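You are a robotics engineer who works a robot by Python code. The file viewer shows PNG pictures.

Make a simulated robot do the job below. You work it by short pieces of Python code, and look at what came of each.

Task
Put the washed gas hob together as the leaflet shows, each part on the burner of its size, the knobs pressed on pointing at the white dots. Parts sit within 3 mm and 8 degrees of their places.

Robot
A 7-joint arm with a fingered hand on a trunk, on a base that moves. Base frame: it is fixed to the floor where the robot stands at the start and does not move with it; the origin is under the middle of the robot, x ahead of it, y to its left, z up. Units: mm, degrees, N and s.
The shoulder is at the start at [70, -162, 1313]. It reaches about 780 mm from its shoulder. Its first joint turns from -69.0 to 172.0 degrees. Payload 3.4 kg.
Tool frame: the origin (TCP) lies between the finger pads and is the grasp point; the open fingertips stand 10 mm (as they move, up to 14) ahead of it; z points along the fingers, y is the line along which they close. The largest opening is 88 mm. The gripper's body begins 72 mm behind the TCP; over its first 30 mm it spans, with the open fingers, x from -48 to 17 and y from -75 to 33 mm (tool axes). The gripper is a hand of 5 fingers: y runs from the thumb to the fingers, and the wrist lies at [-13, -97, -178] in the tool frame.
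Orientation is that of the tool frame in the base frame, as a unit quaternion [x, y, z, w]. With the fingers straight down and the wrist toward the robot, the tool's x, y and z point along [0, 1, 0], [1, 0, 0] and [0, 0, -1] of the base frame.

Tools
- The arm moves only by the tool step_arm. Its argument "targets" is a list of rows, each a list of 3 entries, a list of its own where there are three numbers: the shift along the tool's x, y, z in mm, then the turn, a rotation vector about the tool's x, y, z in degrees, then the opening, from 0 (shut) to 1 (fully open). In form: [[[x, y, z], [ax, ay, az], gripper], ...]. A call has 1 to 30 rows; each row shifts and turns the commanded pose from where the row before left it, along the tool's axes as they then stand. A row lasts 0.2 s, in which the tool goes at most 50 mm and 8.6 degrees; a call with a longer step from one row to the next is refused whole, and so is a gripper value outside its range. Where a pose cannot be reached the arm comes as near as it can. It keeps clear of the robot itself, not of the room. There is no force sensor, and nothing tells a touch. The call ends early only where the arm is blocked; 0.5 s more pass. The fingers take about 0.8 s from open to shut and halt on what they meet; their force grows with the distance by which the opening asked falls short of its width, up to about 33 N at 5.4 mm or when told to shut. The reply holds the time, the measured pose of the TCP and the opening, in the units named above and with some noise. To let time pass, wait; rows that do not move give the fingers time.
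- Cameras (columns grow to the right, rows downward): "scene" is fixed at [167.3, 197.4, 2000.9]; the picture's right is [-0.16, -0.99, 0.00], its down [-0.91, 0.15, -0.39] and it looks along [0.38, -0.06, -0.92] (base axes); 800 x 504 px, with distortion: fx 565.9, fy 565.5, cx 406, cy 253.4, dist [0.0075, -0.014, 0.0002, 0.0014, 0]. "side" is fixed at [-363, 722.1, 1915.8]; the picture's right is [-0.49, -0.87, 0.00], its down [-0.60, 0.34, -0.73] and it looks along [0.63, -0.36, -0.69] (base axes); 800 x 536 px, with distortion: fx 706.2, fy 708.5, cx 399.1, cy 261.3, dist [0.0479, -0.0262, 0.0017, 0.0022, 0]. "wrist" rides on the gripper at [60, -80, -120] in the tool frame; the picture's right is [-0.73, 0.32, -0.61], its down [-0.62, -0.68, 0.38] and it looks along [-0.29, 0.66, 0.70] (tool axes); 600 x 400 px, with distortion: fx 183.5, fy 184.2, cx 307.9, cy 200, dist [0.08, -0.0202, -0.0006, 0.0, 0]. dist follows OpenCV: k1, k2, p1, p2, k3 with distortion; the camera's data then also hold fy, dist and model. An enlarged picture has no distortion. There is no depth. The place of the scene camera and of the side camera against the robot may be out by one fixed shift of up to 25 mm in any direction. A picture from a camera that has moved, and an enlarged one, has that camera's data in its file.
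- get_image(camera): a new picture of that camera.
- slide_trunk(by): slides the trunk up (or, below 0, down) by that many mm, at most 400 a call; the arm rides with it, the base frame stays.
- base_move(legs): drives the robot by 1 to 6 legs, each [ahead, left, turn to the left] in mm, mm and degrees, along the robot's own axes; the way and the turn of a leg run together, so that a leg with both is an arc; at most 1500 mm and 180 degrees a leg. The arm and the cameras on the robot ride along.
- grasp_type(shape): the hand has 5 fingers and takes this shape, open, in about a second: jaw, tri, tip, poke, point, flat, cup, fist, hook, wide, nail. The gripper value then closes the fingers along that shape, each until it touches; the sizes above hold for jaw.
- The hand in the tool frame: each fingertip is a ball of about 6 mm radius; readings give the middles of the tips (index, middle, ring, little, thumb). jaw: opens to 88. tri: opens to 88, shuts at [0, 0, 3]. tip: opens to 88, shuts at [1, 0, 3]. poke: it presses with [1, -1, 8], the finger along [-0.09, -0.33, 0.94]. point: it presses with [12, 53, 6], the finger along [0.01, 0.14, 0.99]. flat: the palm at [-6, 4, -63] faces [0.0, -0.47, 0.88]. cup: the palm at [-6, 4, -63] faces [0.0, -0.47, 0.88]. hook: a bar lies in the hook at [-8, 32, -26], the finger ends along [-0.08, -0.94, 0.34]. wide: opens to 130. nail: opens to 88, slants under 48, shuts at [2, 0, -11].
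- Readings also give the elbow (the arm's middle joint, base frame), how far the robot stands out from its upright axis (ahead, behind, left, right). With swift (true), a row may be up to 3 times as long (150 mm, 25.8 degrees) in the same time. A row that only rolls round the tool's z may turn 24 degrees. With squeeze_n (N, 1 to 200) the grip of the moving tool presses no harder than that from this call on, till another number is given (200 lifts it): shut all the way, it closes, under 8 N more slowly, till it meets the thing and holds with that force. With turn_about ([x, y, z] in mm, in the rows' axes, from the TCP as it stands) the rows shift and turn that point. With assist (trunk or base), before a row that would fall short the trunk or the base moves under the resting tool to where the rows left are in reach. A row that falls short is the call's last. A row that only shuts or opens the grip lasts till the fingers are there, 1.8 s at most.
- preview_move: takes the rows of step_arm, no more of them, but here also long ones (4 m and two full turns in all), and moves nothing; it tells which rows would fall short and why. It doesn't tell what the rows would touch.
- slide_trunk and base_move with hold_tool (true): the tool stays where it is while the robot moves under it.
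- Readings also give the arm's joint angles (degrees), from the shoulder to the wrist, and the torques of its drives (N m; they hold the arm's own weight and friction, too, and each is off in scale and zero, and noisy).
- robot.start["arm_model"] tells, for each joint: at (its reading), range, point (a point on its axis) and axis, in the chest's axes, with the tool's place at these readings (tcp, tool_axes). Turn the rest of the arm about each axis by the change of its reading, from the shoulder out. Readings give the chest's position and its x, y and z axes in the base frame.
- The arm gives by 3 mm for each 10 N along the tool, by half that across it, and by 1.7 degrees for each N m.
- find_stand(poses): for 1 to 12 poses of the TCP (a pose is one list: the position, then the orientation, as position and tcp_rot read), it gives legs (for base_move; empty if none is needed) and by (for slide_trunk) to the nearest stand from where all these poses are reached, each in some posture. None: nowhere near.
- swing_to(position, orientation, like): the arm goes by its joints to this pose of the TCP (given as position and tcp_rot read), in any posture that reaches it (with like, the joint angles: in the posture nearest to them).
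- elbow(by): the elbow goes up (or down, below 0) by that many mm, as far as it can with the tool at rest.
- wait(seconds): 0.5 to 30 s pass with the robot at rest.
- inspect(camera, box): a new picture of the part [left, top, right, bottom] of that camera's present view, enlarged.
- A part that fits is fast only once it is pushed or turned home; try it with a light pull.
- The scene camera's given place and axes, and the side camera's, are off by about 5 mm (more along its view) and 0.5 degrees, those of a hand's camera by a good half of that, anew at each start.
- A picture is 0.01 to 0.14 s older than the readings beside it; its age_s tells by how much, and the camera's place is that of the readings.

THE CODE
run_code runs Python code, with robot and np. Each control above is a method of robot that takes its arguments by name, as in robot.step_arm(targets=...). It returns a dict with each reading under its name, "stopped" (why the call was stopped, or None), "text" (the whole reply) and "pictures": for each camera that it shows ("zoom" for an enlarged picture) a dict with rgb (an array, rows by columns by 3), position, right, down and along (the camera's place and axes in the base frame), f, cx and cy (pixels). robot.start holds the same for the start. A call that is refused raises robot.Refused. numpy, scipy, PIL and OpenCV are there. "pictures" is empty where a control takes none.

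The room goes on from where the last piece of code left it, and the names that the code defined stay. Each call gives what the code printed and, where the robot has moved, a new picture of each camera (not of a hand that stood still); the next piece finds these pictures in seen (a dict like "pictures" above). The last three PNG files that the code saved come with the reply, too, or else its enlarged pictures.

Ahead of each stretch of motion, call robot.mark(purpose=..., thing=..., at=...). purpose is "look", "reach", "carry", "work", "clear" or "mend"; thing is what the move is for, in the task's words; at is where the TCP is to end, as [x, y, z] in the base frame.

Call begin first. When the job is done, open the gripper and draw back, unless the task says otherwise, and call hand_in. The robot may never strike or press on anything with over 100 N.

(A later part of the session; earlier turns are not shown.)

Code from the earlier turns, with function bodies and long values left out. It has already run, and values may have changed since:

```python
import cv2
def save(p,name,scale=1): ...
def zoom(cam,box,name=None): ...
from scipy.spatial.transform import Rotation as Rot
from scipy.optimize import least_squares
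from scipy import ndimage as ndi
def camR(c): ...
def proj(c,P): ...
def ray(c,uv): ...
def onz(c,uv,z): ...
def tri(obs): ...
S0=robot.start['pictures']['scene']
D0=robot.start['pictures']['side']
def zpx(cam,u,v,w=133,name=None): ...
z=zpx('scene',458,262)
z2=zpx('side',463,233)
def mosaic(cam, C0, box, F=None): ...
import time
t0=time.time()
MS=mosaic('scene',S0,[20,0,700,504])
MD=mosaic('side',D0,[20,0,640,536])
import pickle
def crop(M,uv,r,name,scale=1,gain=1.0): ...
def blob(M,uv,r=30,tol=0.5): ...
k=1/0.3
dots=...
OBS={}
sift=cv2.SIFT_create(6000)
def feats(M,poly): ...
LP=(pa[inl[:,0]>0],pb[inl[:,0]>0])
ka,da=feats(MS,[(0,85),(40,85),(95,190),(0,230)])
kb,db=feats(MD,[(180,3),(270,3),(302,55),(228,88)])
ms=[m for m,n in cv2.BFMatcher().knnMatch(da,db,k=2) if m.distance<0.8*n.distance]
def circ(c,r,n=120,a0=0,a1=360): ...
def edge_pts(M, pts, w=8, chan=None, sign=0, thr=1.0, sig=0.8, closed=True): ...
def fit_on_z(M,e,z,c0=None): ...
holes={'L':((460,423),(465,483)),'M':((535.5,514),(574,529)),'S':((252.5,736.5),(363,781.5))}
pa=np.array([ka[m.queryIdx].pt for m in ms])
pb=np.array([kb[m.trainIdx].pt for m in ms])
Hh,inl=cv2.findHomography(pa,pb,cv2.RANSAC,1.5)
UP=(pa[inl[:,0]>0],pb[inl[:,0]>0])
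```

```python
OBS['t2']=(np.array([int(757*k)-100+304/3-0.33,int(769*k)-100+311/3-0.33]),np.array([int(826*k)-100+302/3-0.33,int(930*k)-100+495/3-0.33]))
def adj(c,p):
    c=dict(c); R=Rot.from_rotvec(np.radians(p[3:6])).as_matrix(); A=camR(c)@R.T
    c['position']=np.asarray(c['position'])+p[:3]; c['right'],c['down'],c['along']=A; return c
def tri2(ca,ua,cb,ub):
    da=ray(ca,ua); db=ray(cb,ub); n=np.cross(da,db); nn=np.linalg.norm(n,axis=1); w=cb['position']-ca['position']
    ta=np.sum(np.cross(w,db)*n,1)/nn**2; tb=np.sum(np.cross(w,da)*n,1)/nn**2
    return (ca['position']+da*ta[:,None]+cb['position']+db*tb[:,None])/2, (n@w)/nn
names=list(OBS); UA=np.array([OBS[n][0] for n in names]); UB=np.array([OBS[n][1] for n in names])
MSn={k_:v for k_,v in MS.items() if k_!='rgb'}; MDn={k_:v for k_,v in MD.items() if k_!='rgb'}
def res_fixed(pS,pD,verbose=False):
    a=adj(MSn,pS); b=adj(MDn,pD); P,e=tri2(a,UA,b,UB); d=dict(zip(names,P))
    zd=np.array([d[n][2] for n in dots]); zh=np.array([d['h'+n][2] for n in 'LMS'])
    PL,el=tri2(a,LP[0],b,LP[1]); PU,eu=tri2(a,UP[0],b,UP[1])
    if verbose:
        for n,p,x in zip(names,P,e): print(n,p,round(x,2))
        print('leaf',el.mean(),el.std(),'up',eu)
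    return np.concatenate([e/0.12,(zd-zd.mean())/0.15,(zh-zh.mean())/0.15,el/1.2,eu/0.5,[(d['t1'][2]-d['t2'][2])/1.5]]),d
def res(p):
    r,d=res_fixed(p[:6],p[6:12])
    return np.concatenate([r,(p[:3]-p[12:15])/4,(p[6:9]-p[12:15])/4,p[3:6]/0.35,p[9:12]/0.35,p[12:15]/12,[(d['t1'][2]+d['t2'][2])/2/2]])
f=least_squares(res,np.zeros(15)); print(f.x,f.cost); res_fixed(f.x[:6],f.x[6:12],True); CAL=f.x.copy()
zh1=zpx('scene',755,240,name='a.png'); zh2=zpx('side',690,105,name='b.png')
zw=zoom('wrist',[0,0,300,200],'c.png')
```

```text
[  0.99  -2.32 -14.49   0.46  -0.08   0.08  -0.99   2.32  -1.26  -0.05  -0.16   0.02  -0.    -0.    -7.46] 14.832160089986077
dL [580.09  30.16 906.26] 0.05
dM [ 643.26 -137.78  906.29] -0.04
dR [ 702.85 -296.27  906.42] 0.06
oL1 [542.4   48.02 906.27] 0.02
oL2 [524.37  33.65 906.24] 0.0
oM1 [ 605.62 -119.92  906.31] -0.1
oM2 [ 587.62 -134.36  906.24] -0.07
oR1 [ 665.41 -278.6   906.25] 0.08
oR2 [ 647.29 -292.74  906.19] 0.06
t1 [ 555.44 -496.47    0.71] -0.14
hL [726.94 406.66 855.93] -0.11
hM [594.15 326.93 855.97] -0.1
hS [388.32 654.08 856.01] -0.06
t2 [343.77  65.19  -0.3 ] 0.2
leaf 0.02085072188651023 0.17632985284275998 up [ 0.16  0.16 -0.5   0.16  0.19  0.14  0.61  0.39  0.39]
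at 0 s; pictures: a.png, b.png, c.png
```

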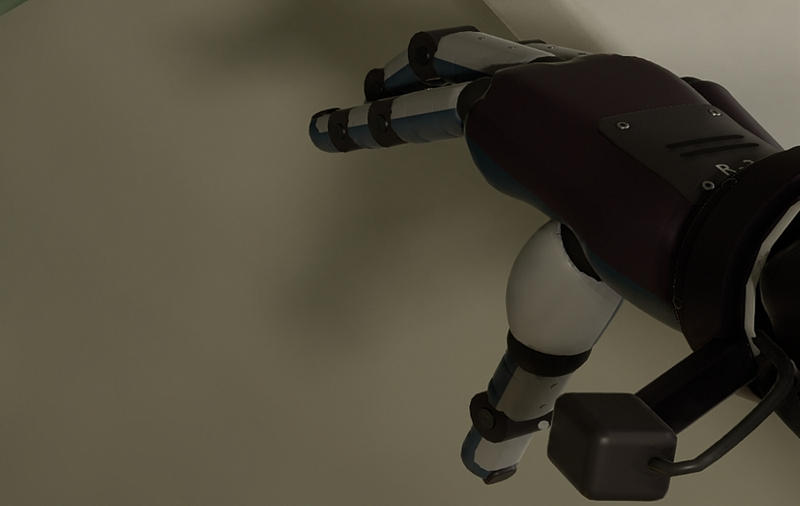

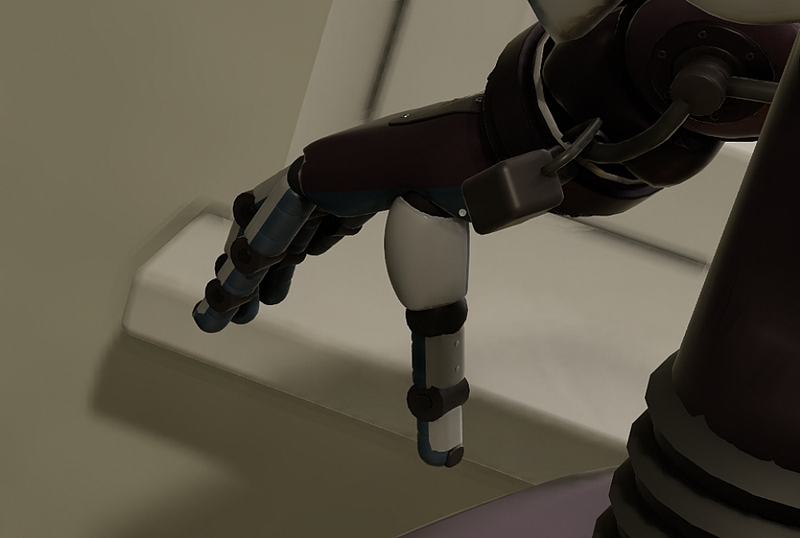

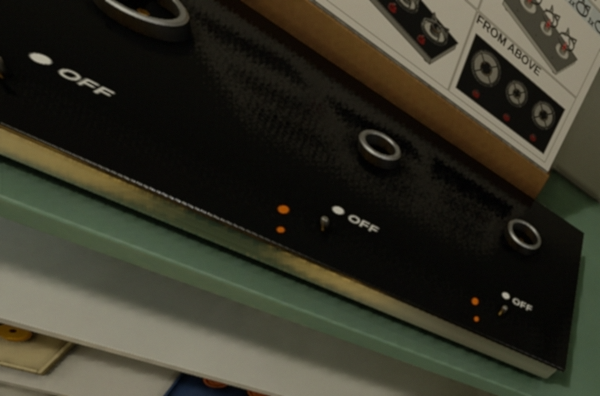

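```python
def cs(z): return adj(z,CAL[:6])
def cd(z): return adj(z,CAL[6:12])
st=robot.start
def toolR(s): return Rot.from_quat(s['tcp_rot']).as_matrix()
def tipsW(s): return np.array(s['position'])+np.array(s['fingertips'])@toolR(s).T
T=tipsW(st); print(T)
print(proj(cs(zh1),T)); print(proj(cd(zh2),T))
print('index',tri([(cs(zh1),(327,131)),(cd(zh2),(210,315))]))
print('thumb',tri([(cs(zh1),(484,458)),(cd(zh2),(440,447))]))
print({k_:v for k_,v in zw.items() if k_!='rgb'})
_,dd=res_fixed(CAL[:6],CAL[6:12])
for n in dots: print(n,proj(zw,dd[n]))
```

```text
[[ 496.3  -386.19 1119.42]
 [ 497.2  -400.09 1119.28]
 [ 496.9  -414.4  1121.64]
 [ 495.1  -426.85 1137.7 ]
 [ 397.1  -390.7  1120.5 ]]
[[321.01 157.08]
 [367.11 147.22]
 [420.82 137.06]
 [497.44 110.66]
 [475.41 481.9 ]]
[[213.2  324.89]
 [240.73 313.5 ]
 [273.27 297.23]
 [315.33 249.76]
 [440.19 456.96]]
index (array([ 504.4 , -392.77, 1117.06]), array([0.44, 0.44]))
thumb (array([ 403.45, -397.29, 1118.63]), array([0.49, 0.49]))
{'position': array([ 366.3, -331.1, 1241.6]), 'right': array([ 0.32, -0.73,  0.61]), 'down': array([-0.68, -0.62, -0.38]), 'along': array([ 0.66, -0.29, -0.7 ]), 'f': 363.8, 'cx': 613.4, 'cy': 395.2, 'age_s': 0.039}
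dL [[77.82 67.78]]
dM [[356.16 212.14]]
dR [[515.42 294.67]]
oL1 [[-27.29  49.03]]
oL2 [[-41.22  70.97]]
oM1 [[305.1  211.57]]
oM2 [[303.06 231.32]]
oR1 [[486.47 300.29]]
oR2 [[487.97 317.43]]
at 0 s; pictures: none, as the robot has not moved
```

```python
wd={'dL':(40,59),'dM':(337,210),'dR':(505,296),'oM1':(283,209),'oM2':(280.5,230),'oR1':(474.5,301),'oR2':(476,319)}
zwp=dict(zw); zwp['rgb']=np.pad(zw['rgb'],((30,30),(30,30),(0,0)),mode='edge')
def blob2(M,uv,r=14,rs=3):
    u,v=int(round(uv[0])),int(round(uv[1])); A=np.pad(M['rgb'],((r,r),(r,r),(0,0)),mode='edge'); a=A[v:v+2*r+1,u:u+2*r+1].astype(float).sum(2)
    c=a[r-rs:r+rs+1,r-rs:r+rs+1]; i=np.unravel_index(c.argmax(),c.shape); pk=c.max(); bg=np.percentile(a,30)
    lab,n=ndi.label(a>bg+(pk-bg)*0.5); m=lab==lab[i[0]+r-rs,i[1]+r-rs]
    m=ndi.binary_dilation(m,iterations=1); w=np.clip((a-bg)/(pk*0.9-bg),0,1)*m
    cy,cx=ndi.center_of_mass(w); return np.array([u-r+cx,v-r+cy])
def strip(c): return {k_:v for k_,v in c.items() if k_!='rgb'}
WOBS=[(strip(zw),toolR(st),{n:blob2(zw,uv,20) for n,uv in wd.items()})]
TIPS=[(strip(zh1),(327,131),strip(zh2),(210,315),T[0]),(strip(zh1),(484,458),strip(zh2),(440,447),T[4])]
def adjw(c,R,p): return adj(c,np.concatenate([R@p[:3],R@p[3:6]]))
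def res(p,verbose=False):
    r,d=res_fixed(p[:6],p[6:12],verbose)
    out=[r,(p[:3]-p[12:15])/4,(p[6:9]-p[12:15])/4,p[3:6]/0.35,p[9:12]/0.35,p[12:15]/12,[(d['t1'][2]+d['t2'][2])/2/2],p[15:18]/2.5,p[18:21]/0.25]
    for c,R,o in WOBS:
        cc=adjw(c,R,p[15:21]); e=np.array([proj(cc,d[n])[0]-uv for n,uv in o.items()]); out.append(e.ravel()/0.6)
        if verbose: print(e)
    for a,ua,b,ub,t in TIPS:
        P,_=tri([(adj(a,p[:6]),ua),(adj(b,p[6:12]),ub)]); out.append((P-t)/1.5)
        if verbose: print('tip',P-t)
    return np.concatenate(out)
f=least_squares(res,np.r_[CAL,np.zeros(6)]); print(f.x,f.cost); res(f.x,True); CAL=f.x.copy()
A=cs(MS); B=cd(MD); _,dd=res_fixed(CAL[:6],CAL[6:12])
crop(A,proj(A,dd['hL'])[0],220,'a.png',2,1.2); crop(B,proj(B,dd['hL'])[0],220,'b.png',2,1.2); crop(B,proj(B,dd['hS'])[0],220,'c.png',2,1.2)
```

```text
[ -7.45   5.17 -11.33   0.45  -0.07   0.11 -10.39  10.22   1.84  -0.05  -0.15   0.04  -8.45   7.29  -4.5   -1.05   3.85   0.12  -0.2    0.05   0.04] 18.071372001516885
dL [572.19  37.49 907.93] 0.06
dM [ 635.52 -130.65  907.95] -0.04
dR [ 695.28 -289.33  908.08] 0.05
oL1 [534.43  55.36 907.94] 0.02
oL2 [516.38  40.96 907.91] 0.0
oM1 [ 597.83 -112.79  907.98] -0.1
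oM2 [ 579.81 -127.25  907.91] -0.07
oR1 [ 657.78 -271.65  907.91] 0.08
oR2 [ 639.65 -285.83  907.86] 0.06
t1 [ 547.69 -490.03    1.08] -0.14
hL [719.04 414.57 857.47] -0.11
hM [586.11 334.67 857.53] -0.1
hS [379.84 662.16 857.56] -0.06
t2 [335.44  72.34   0.05] 0.21
leaf 0.024797139994047594 0.1768361136026603 up [ 0.15  0.15 -0.51  0.15  0.18  0.13  0.6   0.38  0.38]
[[-0.09 -0.1 ]
 [ 0.07  0.02]
 [-0.35 -0.17]
 [ 0.18  0.06]
 [ 0.3   0.14]
 [-0.08 -0.05]
 [-0.03 -0.02]]
tip [ 0.32  0.16 -0.35]
tip [-1.57  0.1   0.15]
at 0 s; pictures: a.png, b.png, c.png
```

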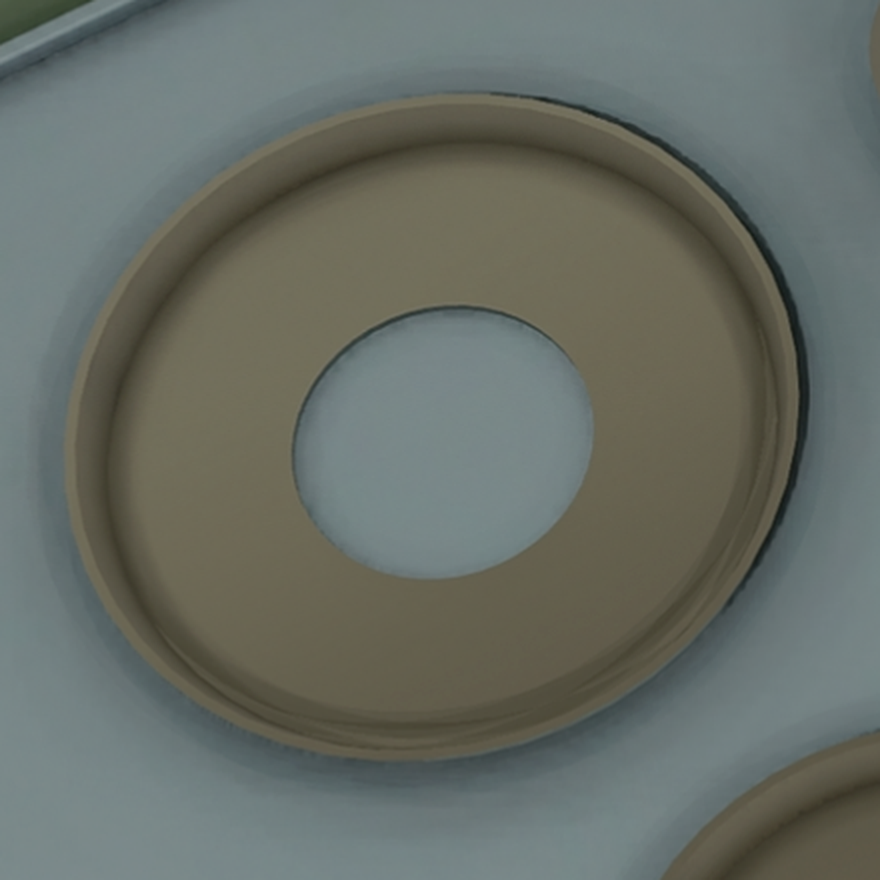

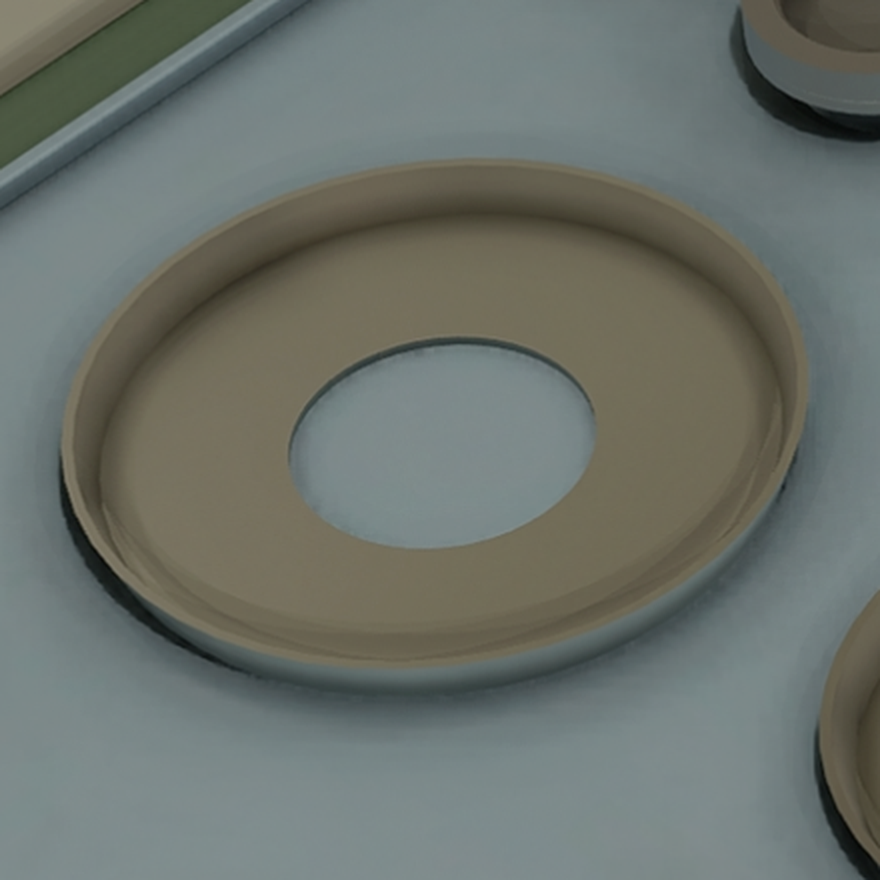

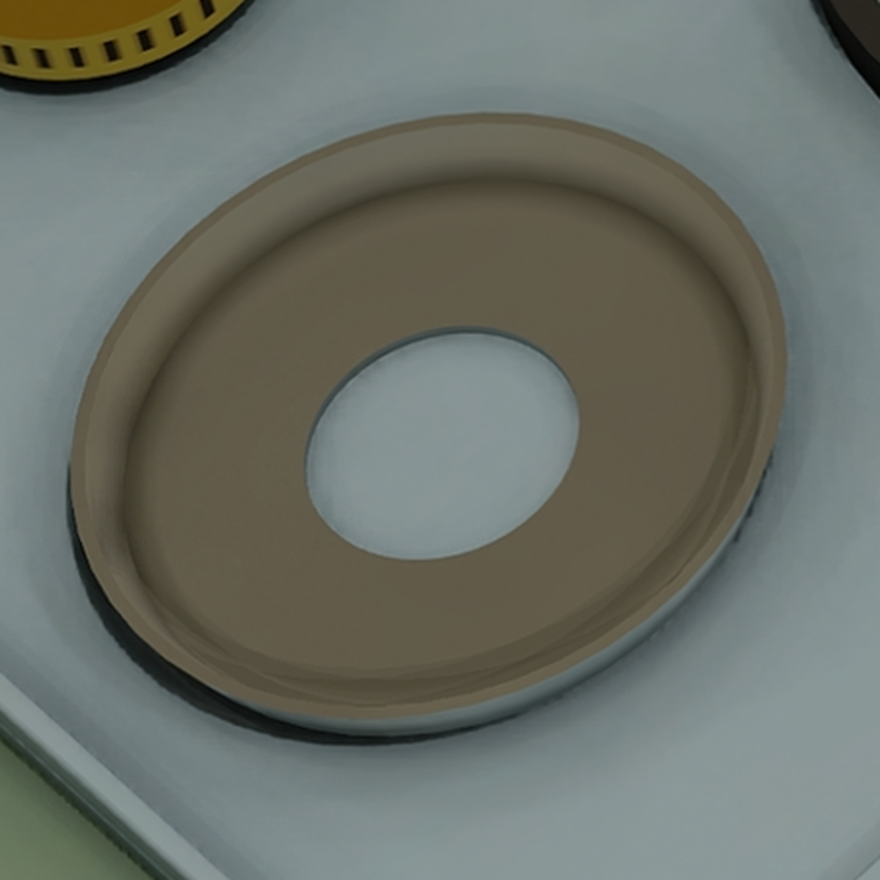

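```python
def fitcirc(cams,c,r,ws=(8,4,2.5),chan=None,sign=0,thr=0.8,arc=None,fixz=False,fixr=False,n=160):
    p=np.array([*c,r],float)
    for w in ws:
        E=[]
        for M in cams:
            P=circ(p[:3],p[3],n); e=edge_pts(M,proj(M,P),w,chan,sign,thr)
            if arc is not None and len(e):
                Q=onz(M,e,p[2])[:,:2]-p[:2]; v=(p[:2]-M['position'][:2]); v/=np.linalg.norm(v)
                cosang=Q@v/np.linalg.norm(Q,axis=1)
                e=e[cosang>arc] if not isinstance(arc,tuple) else e[(cosang>arc[0])&(cosang<arc[1])]
            E.append(e)
        z0,r0=p[2],p[3]
        def rr(q):
            return np.concatenate([np.linalg.norm(onz(M,e,q[2])[:,:2]-q[:2],axis=1)-q[3] for M,e in zip(cams,E) if len(e)]+[[(q[2]-z0)*(100 if fixz else 0),(q[3]-r0)*(100 if fixr else 0)]])
        f=least_squares(rr,p,loss='cauchy',f_scale=0.2); p=f.x
    return p,np.round(np.median(np.abs(f.fun)),2),np.round(np.mean(np.abs(f.fun)<0.3),2),[len(e) for e in E]
def draw(M,curves,center,r,name=None,scale=2,gain=1.3):
    u,v=proj(M,center)[0].astype(int); x0,y0=max(u-r,0),max(v-r,0)
    a=M['rgb'][y0:v+r,x0:u+r]; a=(255*(a/255.)**(1/gain)).astype(np.uint8)
    a=cv2.resize(a,None,fx=scale,fy=scale,interpolation=cv2.INTER_CUBIC)
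    cols=[(255,0,0),(0,255,0),(0,160,255),(255,255,0),(255,0,255),(0,255,255)]
    for i,P in enumerate(curves):
        for q in (proj(M,P)-[x0,y0]+0.5)*scale-0.5: cv2.circle(a,(int(round(q[0]*8)),int(round(q[1]*8))),8,cols[i%6],-1,cv2.LINE_AA,3)
    if name: save(a,name)
    return a
PT={}
for n,r in zip('LMS',(67,59,51)):
    c=dd['h'+n]+[0,0,10]
    o=fitcirc([A,B],c,r,ws=(16,8,4,2.5),chan=[-1,0,1],sign=1,arc=-0.3); print(n,o); PT['bowl'+n]=o[0]
    print('  hole near edge',fitcirc([A,B],dd['h'+n]+[0,0,1],{'L':28.5,'M':24.5,'S':20.5}[n],ws=(5,3),chan=[-1,0,1],sign=-1))
    print('  hole far bottom',fitcirc([A,B],dd['h'+n]+[0,0,-1],{'L':28.5,'M':24.5,'S':20.5}[n],ws=(4,2),chan=[1,1,1],sign=-1,arc=0.1))
p=PT['bowlL']
cv=[circ(p[:3],p[3],60),circ(p[:3],p[3]-2,60),circ([p[0],p[1],857.8],p[3]-7,60),circ([p[0],p[1],856],p[3]-5,60)]
draw(A,cv,p[:3],220,'a.png');draw(B,cv,p[:3],220,'b.png');
```

```text
L (array([719.18, 414.6 , 866.38,  66.81]), np.float64(0.0), np.float64(1.0), [95, 95])
  hole near edge (array([719.03, 414.57, 857.51,  27.6 ]), np.float64(0.01), np.float64(1.0), [160, 160])
  hole far bottom (array([719.17, 414.58, 855.77,  27.35]), np.float64(0.01), np.float64(1.0), [75, 75])
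M (array([586.28, 334.66, 866.36,  58.83]), np.float64(0.0), np.float64(1.0), [96, 95])
  hole near edge (array([586.11, 334.67, 857.55,  23.61]), np.float64(0.01), np.float64(1.0), [160, 160])
  hole far bottom (array([586.21, 334.67, 855.63,  23.5 ]), np.float64(0.01), np.float64(1.0), [75, 75])
S (array([379.85, 662.23, 866.54,  50.85]), np.float64(0.0), np.float64(1.0), [96, 96])
  hole near edge (array([379.84, 662.16, 857.58,  19.62]), np.float64(0.01), np.float64(1.0), [160, 160])
  hole far bottom (array([379.85, 662.18, 855.92,  19.44]), np.float64(0.03), np.float64(0.99), [74, 75])
at 0 s; pictures: a.png, b.png
```

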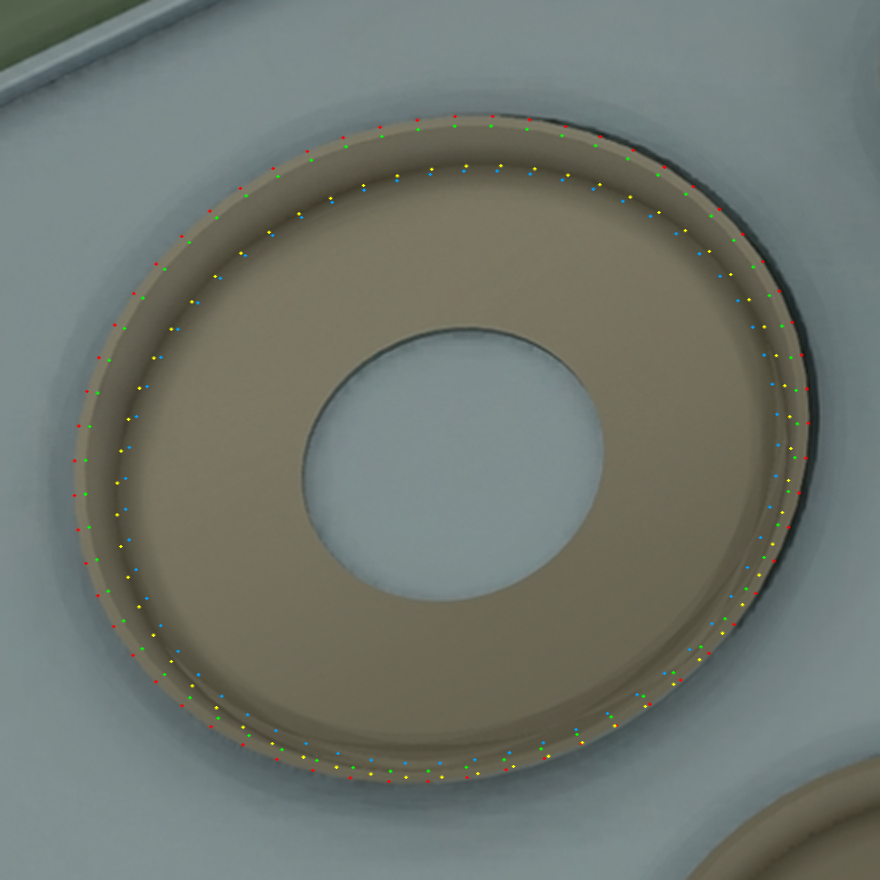

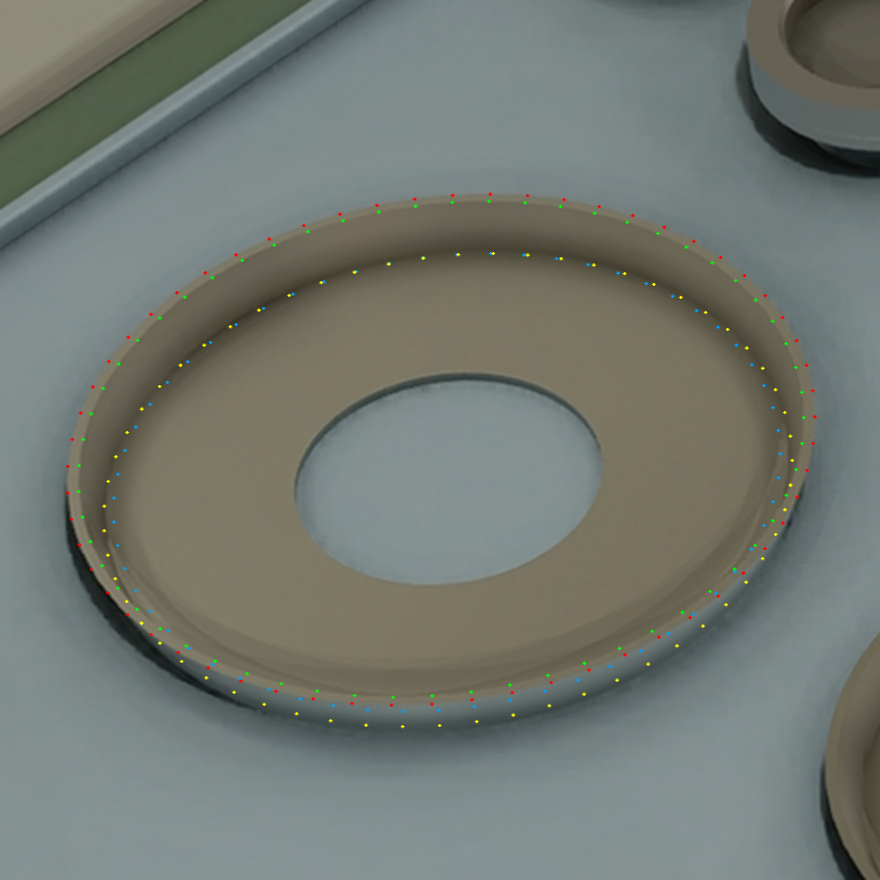

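```python
def fitcirc(cams,c,r,ws=(8,4,2.5),chan=None,sign=0,thr=0.8,arc=None,fixz=False,fixr=False,n=160,fixxy=False):
    p=np.array([*c,r],float)
    for w in ws:
        E=[]
        for M in cams:
            P=circ(p[:3],p[3],n); e=edge_pts(M,proj(M,P),w,chan,sign,thr)
            if arc is not None and len(e):
                Q=onz(M,e,p[2])[:,:2]-p[:2]; v=(p[:2]-M['position'][:2]); v/=np.linalg.norm(v)
                cosang=Q@v/np.linalg.norm(Q,axis=1)
                e=e[cosang>arc] if not isinstance(arc,tuple) else e[(cosang>arc[0])&(cosang<arc[1])]
            E.append(e)
        p0=p.copy(); fx=np.array([fixxy,fixxy,fixz,fixr])*100.+0.01
        def rr(q):
            return np.concatenate([np.linalg.norm(onz(M,e,q[2])[:,:2]-q[:2],axis=1)-q[3] for M,e in zip(cams,E) if len(e)]+[(q-p0)*fx])
        f=least_squares(rr,p,loss='soft_l1',f_scale=0.15); p=f.x
    e=np.abs(rr(p)[:-4])
    return p,float(np.round(np.median(e),2)),float(np.round(np.mean(e<0.3),2)),[len(e) for e in E]
G={'colL':((743,397),(731,377),25.5),'colM':((871,330),(815,311),18),'colR':((986.5,270),(885.5,256),22),
'baseL':((276.5,454.5),(292.5,545),31),'baseM':((545,363),(531,415),26),'baseS':((621.5,480),(646.5,476.5),21),
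'crownL':((234.5,636),(309,695.5),29),'crownM':((585,610.5),(661,576),24),'crownS':((529.5,320),(499.5,392),20),
'capL':((665,573),(721.5,531.5),26),'capM':((586,414.5),(587.5,443),22),'capS':((349.5,427.5),(358,510),18)}
ims=[]
for n,(a,b,r) in G.items():
    c,e=tri([(A,np.array(a)*k+1),(B,np.array(b)*k+1)])
    ch,sg=([1,1,1],-1) if n[:3]=='col' else ([1,1,1],1) if n[:3]=='cap' else ([-1,0,1],1)
    o=fitcirc([A,B],c,r,ws=(10,6,4,2.5),chan=ch,sign=sg,arc=-0.15); print(n,c,o); PT[n]=o[0]; p=o[0]
    ims.append(np.hstack([draw(M,[circ(p[:3],p[3],30)],p[:3],100,scale=1.5) for M in (A,B)]))
save(np.vstack([np.hstack(ims[i*2:i*2+2]) for i in range(3)]),'a.png'); save(np.vstack([np.hstack(ims[6+i*2:6+i*2+2]) for i in range(3)]),'b.png')
```

```text
colL [666.4   73.88 922.09] (array([667.2 ,  74.1 , 921.57,  26.86]), 0.18, 0.75, [86, 81])
colM [728.31 -92.44 923.79] (array([730.51, -93.69, 921.63,  18.9 ]), 0.14, 0.84, [86, 75])
colR [ 788.05 -250.7   923.11] (array([ 790.47, -252.36,  921.67,   22.85]), 0.12, 0.87, [84, 75])
baseL [702.   628.72 876.08] (array([700.25, 629.54, 879.04,  29.87]), 0.0, 1.0, [87, 88])
baseM [773.08 301.11 876.51] (array([773.17, 301.55, 878.42,  25.9 ]), 0.01, 1.0, [87, 87])
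baseS [604.73 227.75 874.93] (array([604.01, 228.1 , 878.35,  21.95]), 0.0, 1.0, [88, 87])
crownL [489.6  675.91 874.97] (array([490.42, 677.43, 872.14,  28.89]), 0.01, 1.0, [88, 88])
crownM [456.85 288.76 874.1 ] (array([457.79, 289.08, 871.6 ,  24.91]), 0.0, 1.0, [88, 88])
crownS [840.6  314.96 870.74] (array([839.7 , 315.94, 872.1 ,  20.87]), 0.08, 1.0, [88, 88])
capL [486.47 193.85 869.69] (array([489.27, 191.97, 865.56,  25.95]), 0.05, 0.91, [75, 88])
capM [698.81 259.56 869.04] (array([701.03, 258.57, 866.7 ,  22.23]), 0.19, 0.6, [83, 88])
capS [727.95 544.46 867.62] (array([726.65, 544.68, 869.15,  17.89]), 0.01, 1.0, [88, 88])
at 0 s; pictures: a.png, b.png
```

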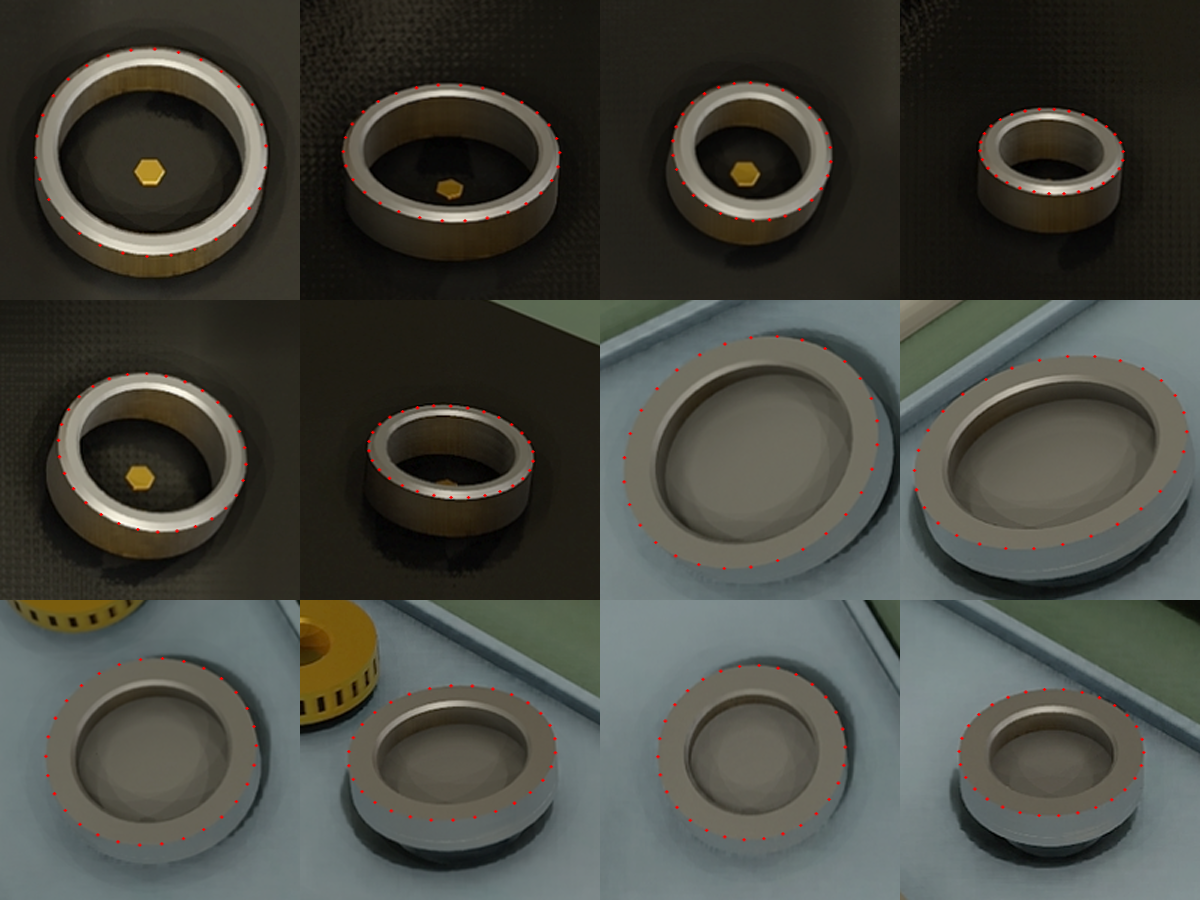

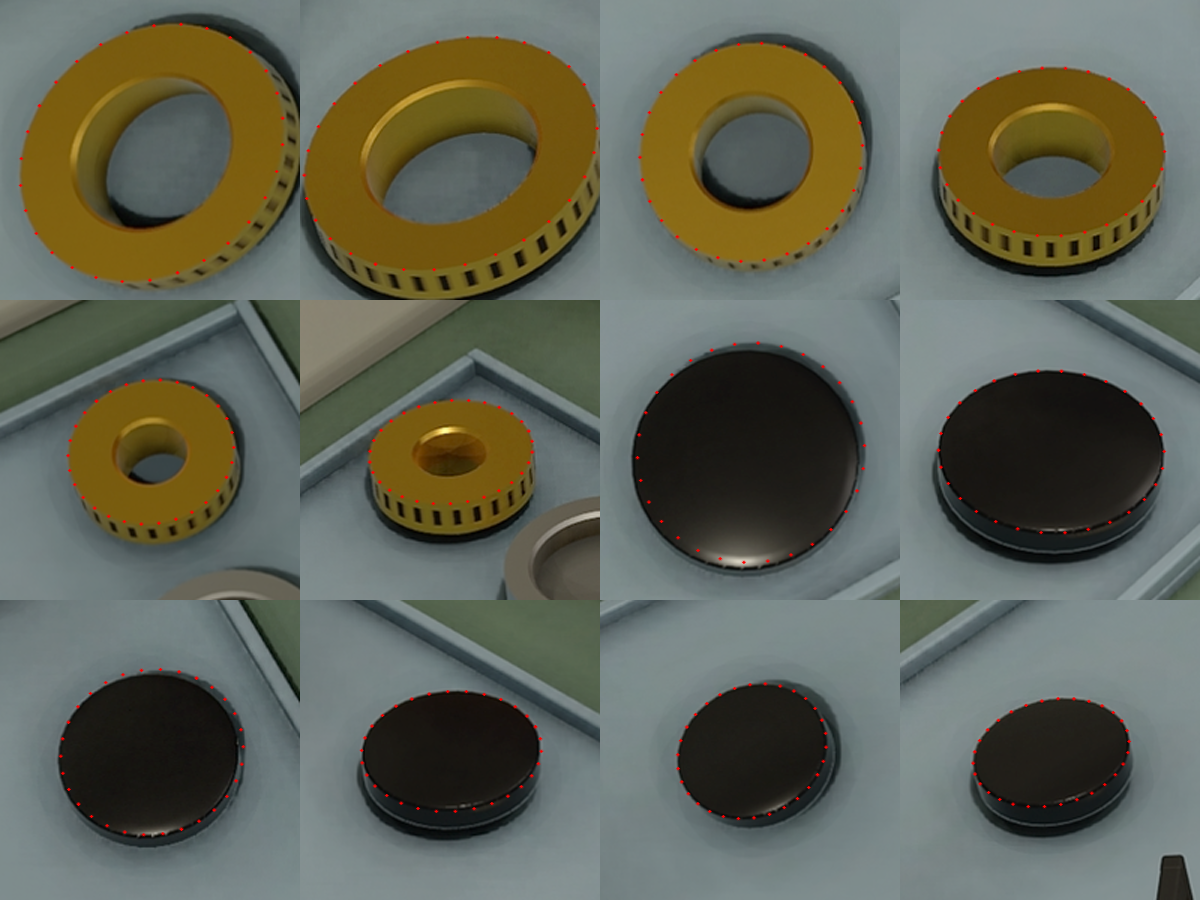

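```python
def logim(M,off=8):
    o=dict(M); o['rgb']=(60*np.log(M['rgb'].astype(np.float32)+off)); return o
Al,Bl=logim(A),logim(B)
for n,c,r in (('capL',[486.8,193.6,869.3],26),('capM',[698.8,259.6,869.3],22),('capS',[726.65,544.68,869.15],18)):
    o=fitcirc([Al,Bl],c,r,ws=(4,3,2),chan=[1,1,1],sign=1,arc=-0.15); print(n,o); PT[n]=o[0]
def prof(M,p,r,zs,side=-1):
    v=p[:2]-M['position'][:2]; v/=np.linalg.norm(v)
    out=[]
    for z in zs:
        a0=np.degrees(np.arctan2(*(side*v)[::-1])); P=circ([p[0],p[1],z],r,21,a0-20,a0+22); q=proj(M,P)
        out.append([ndi.map_coordinates(M['rgb'][...,i],[q[:,1],q[:,0]],order=1).mean() for i in range(3)])
    return np.array(out)
def ruler(M,p,r,z0,z1,name=None,rad=110,scale=4):
    v=p[:2]-M['position'][:2]; v/=np.linalg.norm(v); a0=np.degrees(np.arctan2(-v[1],-v[0]))
    cv=[circ([p[0],p[1],z],r,6,a0-60,a0+84) for z in np.arange(z1,z0-0.1,-2)]
    return draw(M,cv,[p[0],p[1],(z0+z1)/2],rad,name,scale,1.6)
save(np.hstack([ruler(B,PT['baseM'],26,858,878.4,rad=90),ruler(B,PT['crownM'],25,856,871.8,rad=90)]),'a.png')
save(np.hstack([ruler(B,PT['capL'],26,856,869.3,rad=90),ruler(B,PT['colL'],27,906,922,rad=90)]),'b.png')
for n,r in (('baseL',21.5),('baseM',17.5),('baseS',13.5),('crownL',15.5),('crownM',11.5),('crownS',7.5),('colL',21.5),('colM',13.5),('colR',17.5)):
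    p=PT[n]; print(n,fitcirc([A,B],p[:3],r,ws=(7,4,2),arc=(-1,0),fixxy=True))
```

```text
capL (array([486.91, 193.47, 868.37,  25.81]), 0.0, 1.0, [88, 88])
capM (array([699.17, 259.47, 868.8 ,  21.81]), 0.0, 1.0, [88, 88])
capS (array([726.66, 544.67, 869.09,  17.82]), 0.0, 1.0, [88, 88])
baseL (array([700.25, 629.54, 878.89,  23.83]), 0.06, 0.97, [76, 73])
baseM (array([773.17, 301.55, 878.32,  19.81]), 0.06, 0.93, [77, 73])
baseS (array([604.01, 228.1 , 878.36,  15.87]), 0.06, 0.96, [80, 67])
crownL (array([490.42, 677.43, 870.91,  16.92]), 0.08, 1.0, [80, 80])
crownM (array([457.79, 289.08, 870.63,  13.03]), 0.08, 0.87, [65, 80])
crownS (array([839.7 , 315.94, 871.13,   8.94]), 0.01, 0.98, [80, 80])
colL (array([667.21,  74.1 , 921.86,  21.7 ]), 0.12, 0.91, [80, 80])
colM (array([730.51, -93.7 , 922.04,  13.75]), 0.14, 0.92, [80, 80])
colR (array([ 790.47, -252.36,  922.05,   17.85]), 0.13, 0.91, [80, 71])
at 0 s; pictures: a.png, b.png
```

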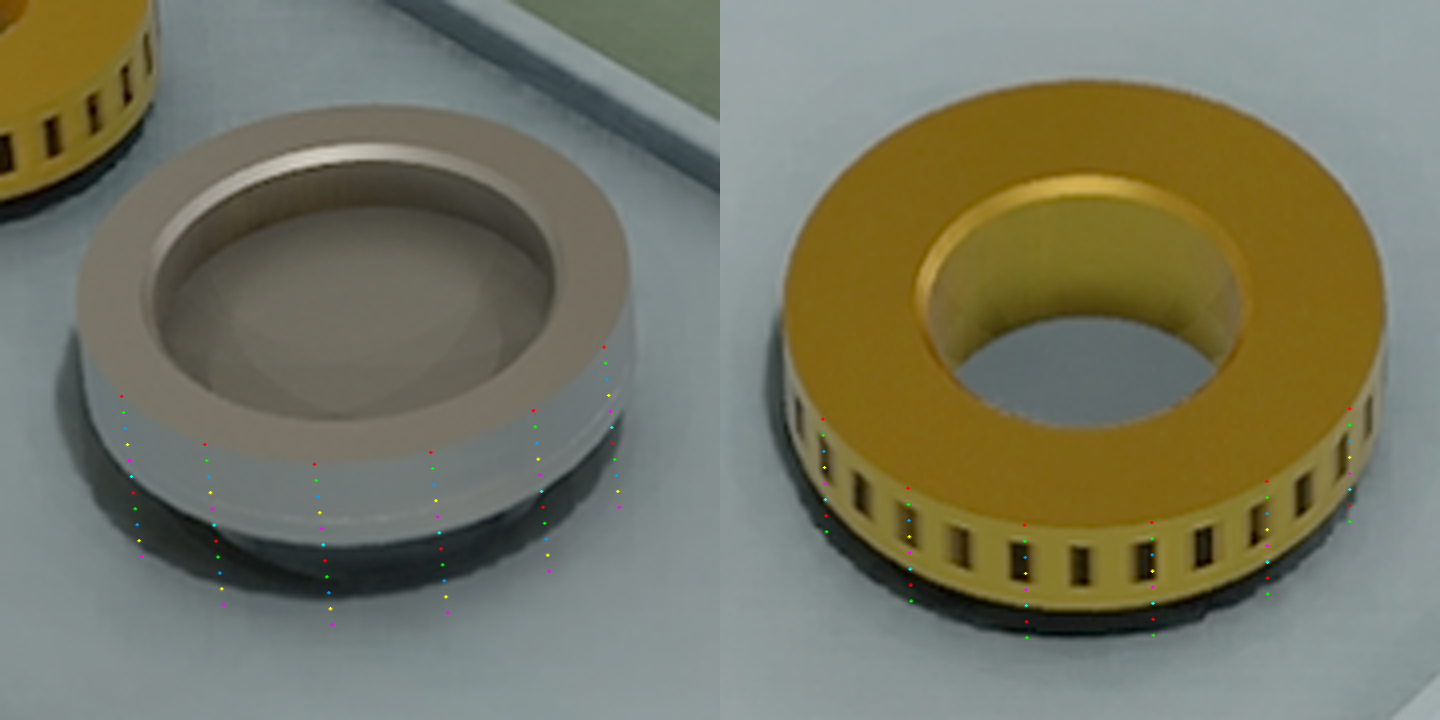

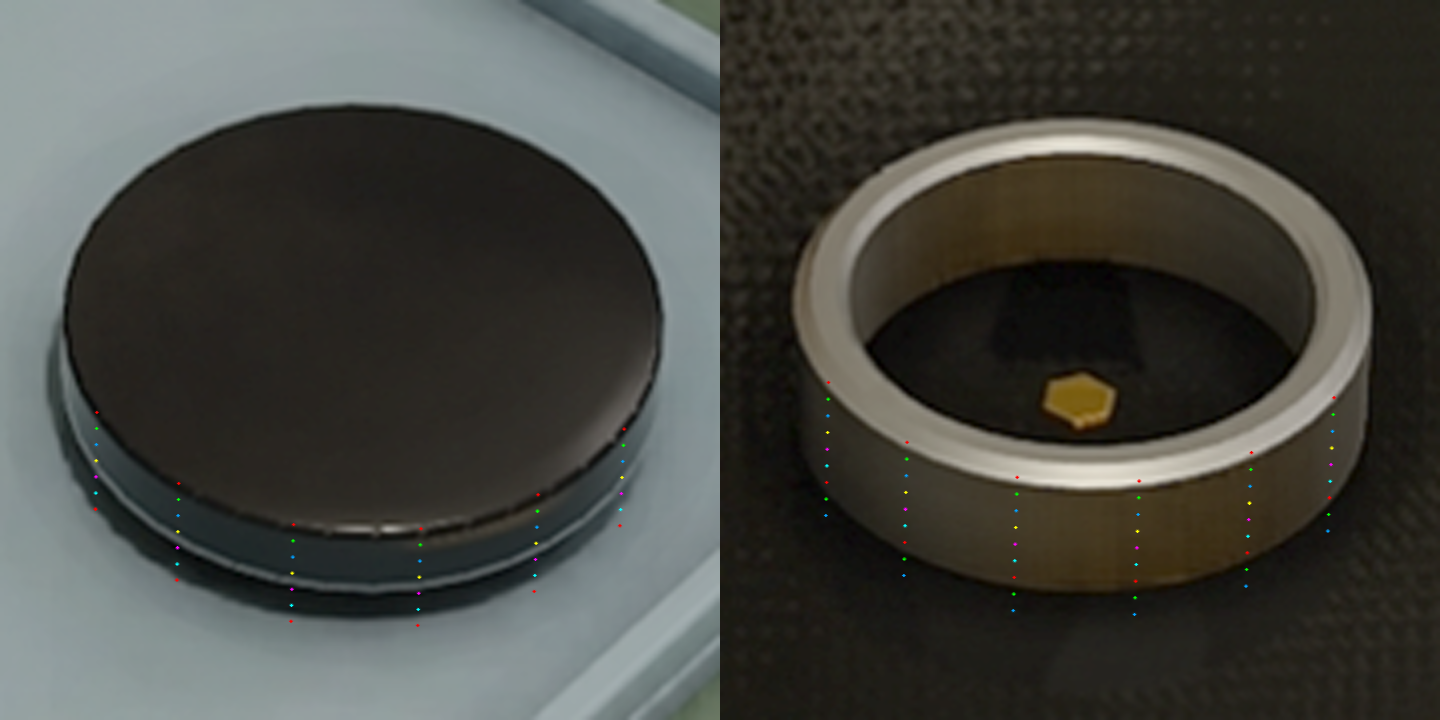

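```python
GS={'supL':((331.5,556),(382,612),76),'supM':((380.5,677),(479.5,689),68),'supS':((185.5,557),(223,655),60)}
for n,(a,b,r) in GS.items():
    c,e=tri([(A,np.array(a)*k+1),(B,np.array(b)*k+1)]); c[2]=863
    c=onz(A,np.array(a)*k+1,860)[0]; c[2]=863.5
    o=fitcirc([Al,Bl],c,r,ws=(12,8,4,2.5),chan=[1,1,1],sign=1,arc=0.0); print(n,c,o); PT[n]=o[0]
    print('   near bottom',fitcirc([Al,Bl],[*o[0][:2],855.5],o[0][3],ws=(4,2.5),chan=[1,1,1],sign=1,arc=(-1,-0.2),fixxy=True))
    print('   inner near top',fitcirc([Al,Bl],o[0][:3],o[0][3]-6,ws=(6,2.5),chan=[1,1,1],sign=-1,arc=(-1,-0.2),fixxy=True))
p=PT['supL']
draw(A,[circ(p[:3],p[3],40)],p[:3],260,'a.png',2,2);draw(B,[circ(p[:3],p[3],40)],p[:3]+[0,0,15],280,'b.png',2,2)
KN={'k1':((444,542),(495,566)),'k2':((474,605),(549,606)),'k3':((499.5,655),(593.5,636))}
ims=[]
for n,(a,b) in KN.items():
    c,e=tri([(A,np.array(a)*k+1),(B,np.array(b)*k+1)]); PT[n]=c; print(n,c)
    ims.append(np.vstack([draw(M,[],c,80,scale=3) for M in (A,B)]))
save(np.hstack(ims),'c.png')
```

```text
supL [570.83 572.14 863.5 ] (array([570.09, 571.58, 867.48,  73.81]), 0.07, 0.9, [75, 66])
   near bottom (array([570.09, 571.58, 855.79,  73.7 ]), 0.08, 0.99, [70, 70])
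   inner near top (array([570.09, 571.58, 867.47,  67.76]), 0.05, 0.95, [50, 70])
supM [421.7  521.41 863.5 ] (array([421.74, 520.62, 866.24,  66.23]), 0.12, 0.75, [67, 71])
   near bottom (array([421.73, 520.63, 855.11,  65.78]), 0.11, 0.83, [67, 70])
   inner near top (array([421.74, 520.62, 866.35,  59.6 ]), 0.12, 0.86, [57, 69])
supS [596.62 739.71 863.5 ] (array([595.25, 738.44, 867.75,  57.76]), 0.06, 0.86, [71, 69])
   near bottom (array([595.25, 738.45, 855.85,  57.7 ]), 0.01, 1.0, [70, 70])
   inner near top (array([595.25, 738.44, 867.72,  51.85]), 0.05, 0.9, [57, 67])
k1 [564.   440.65 870.14]
k2 [485.01 412.29 866.13]
k3 [424.17 388.75 865.54]
at 0 s; pictures: a.png, b.png, c.png
```

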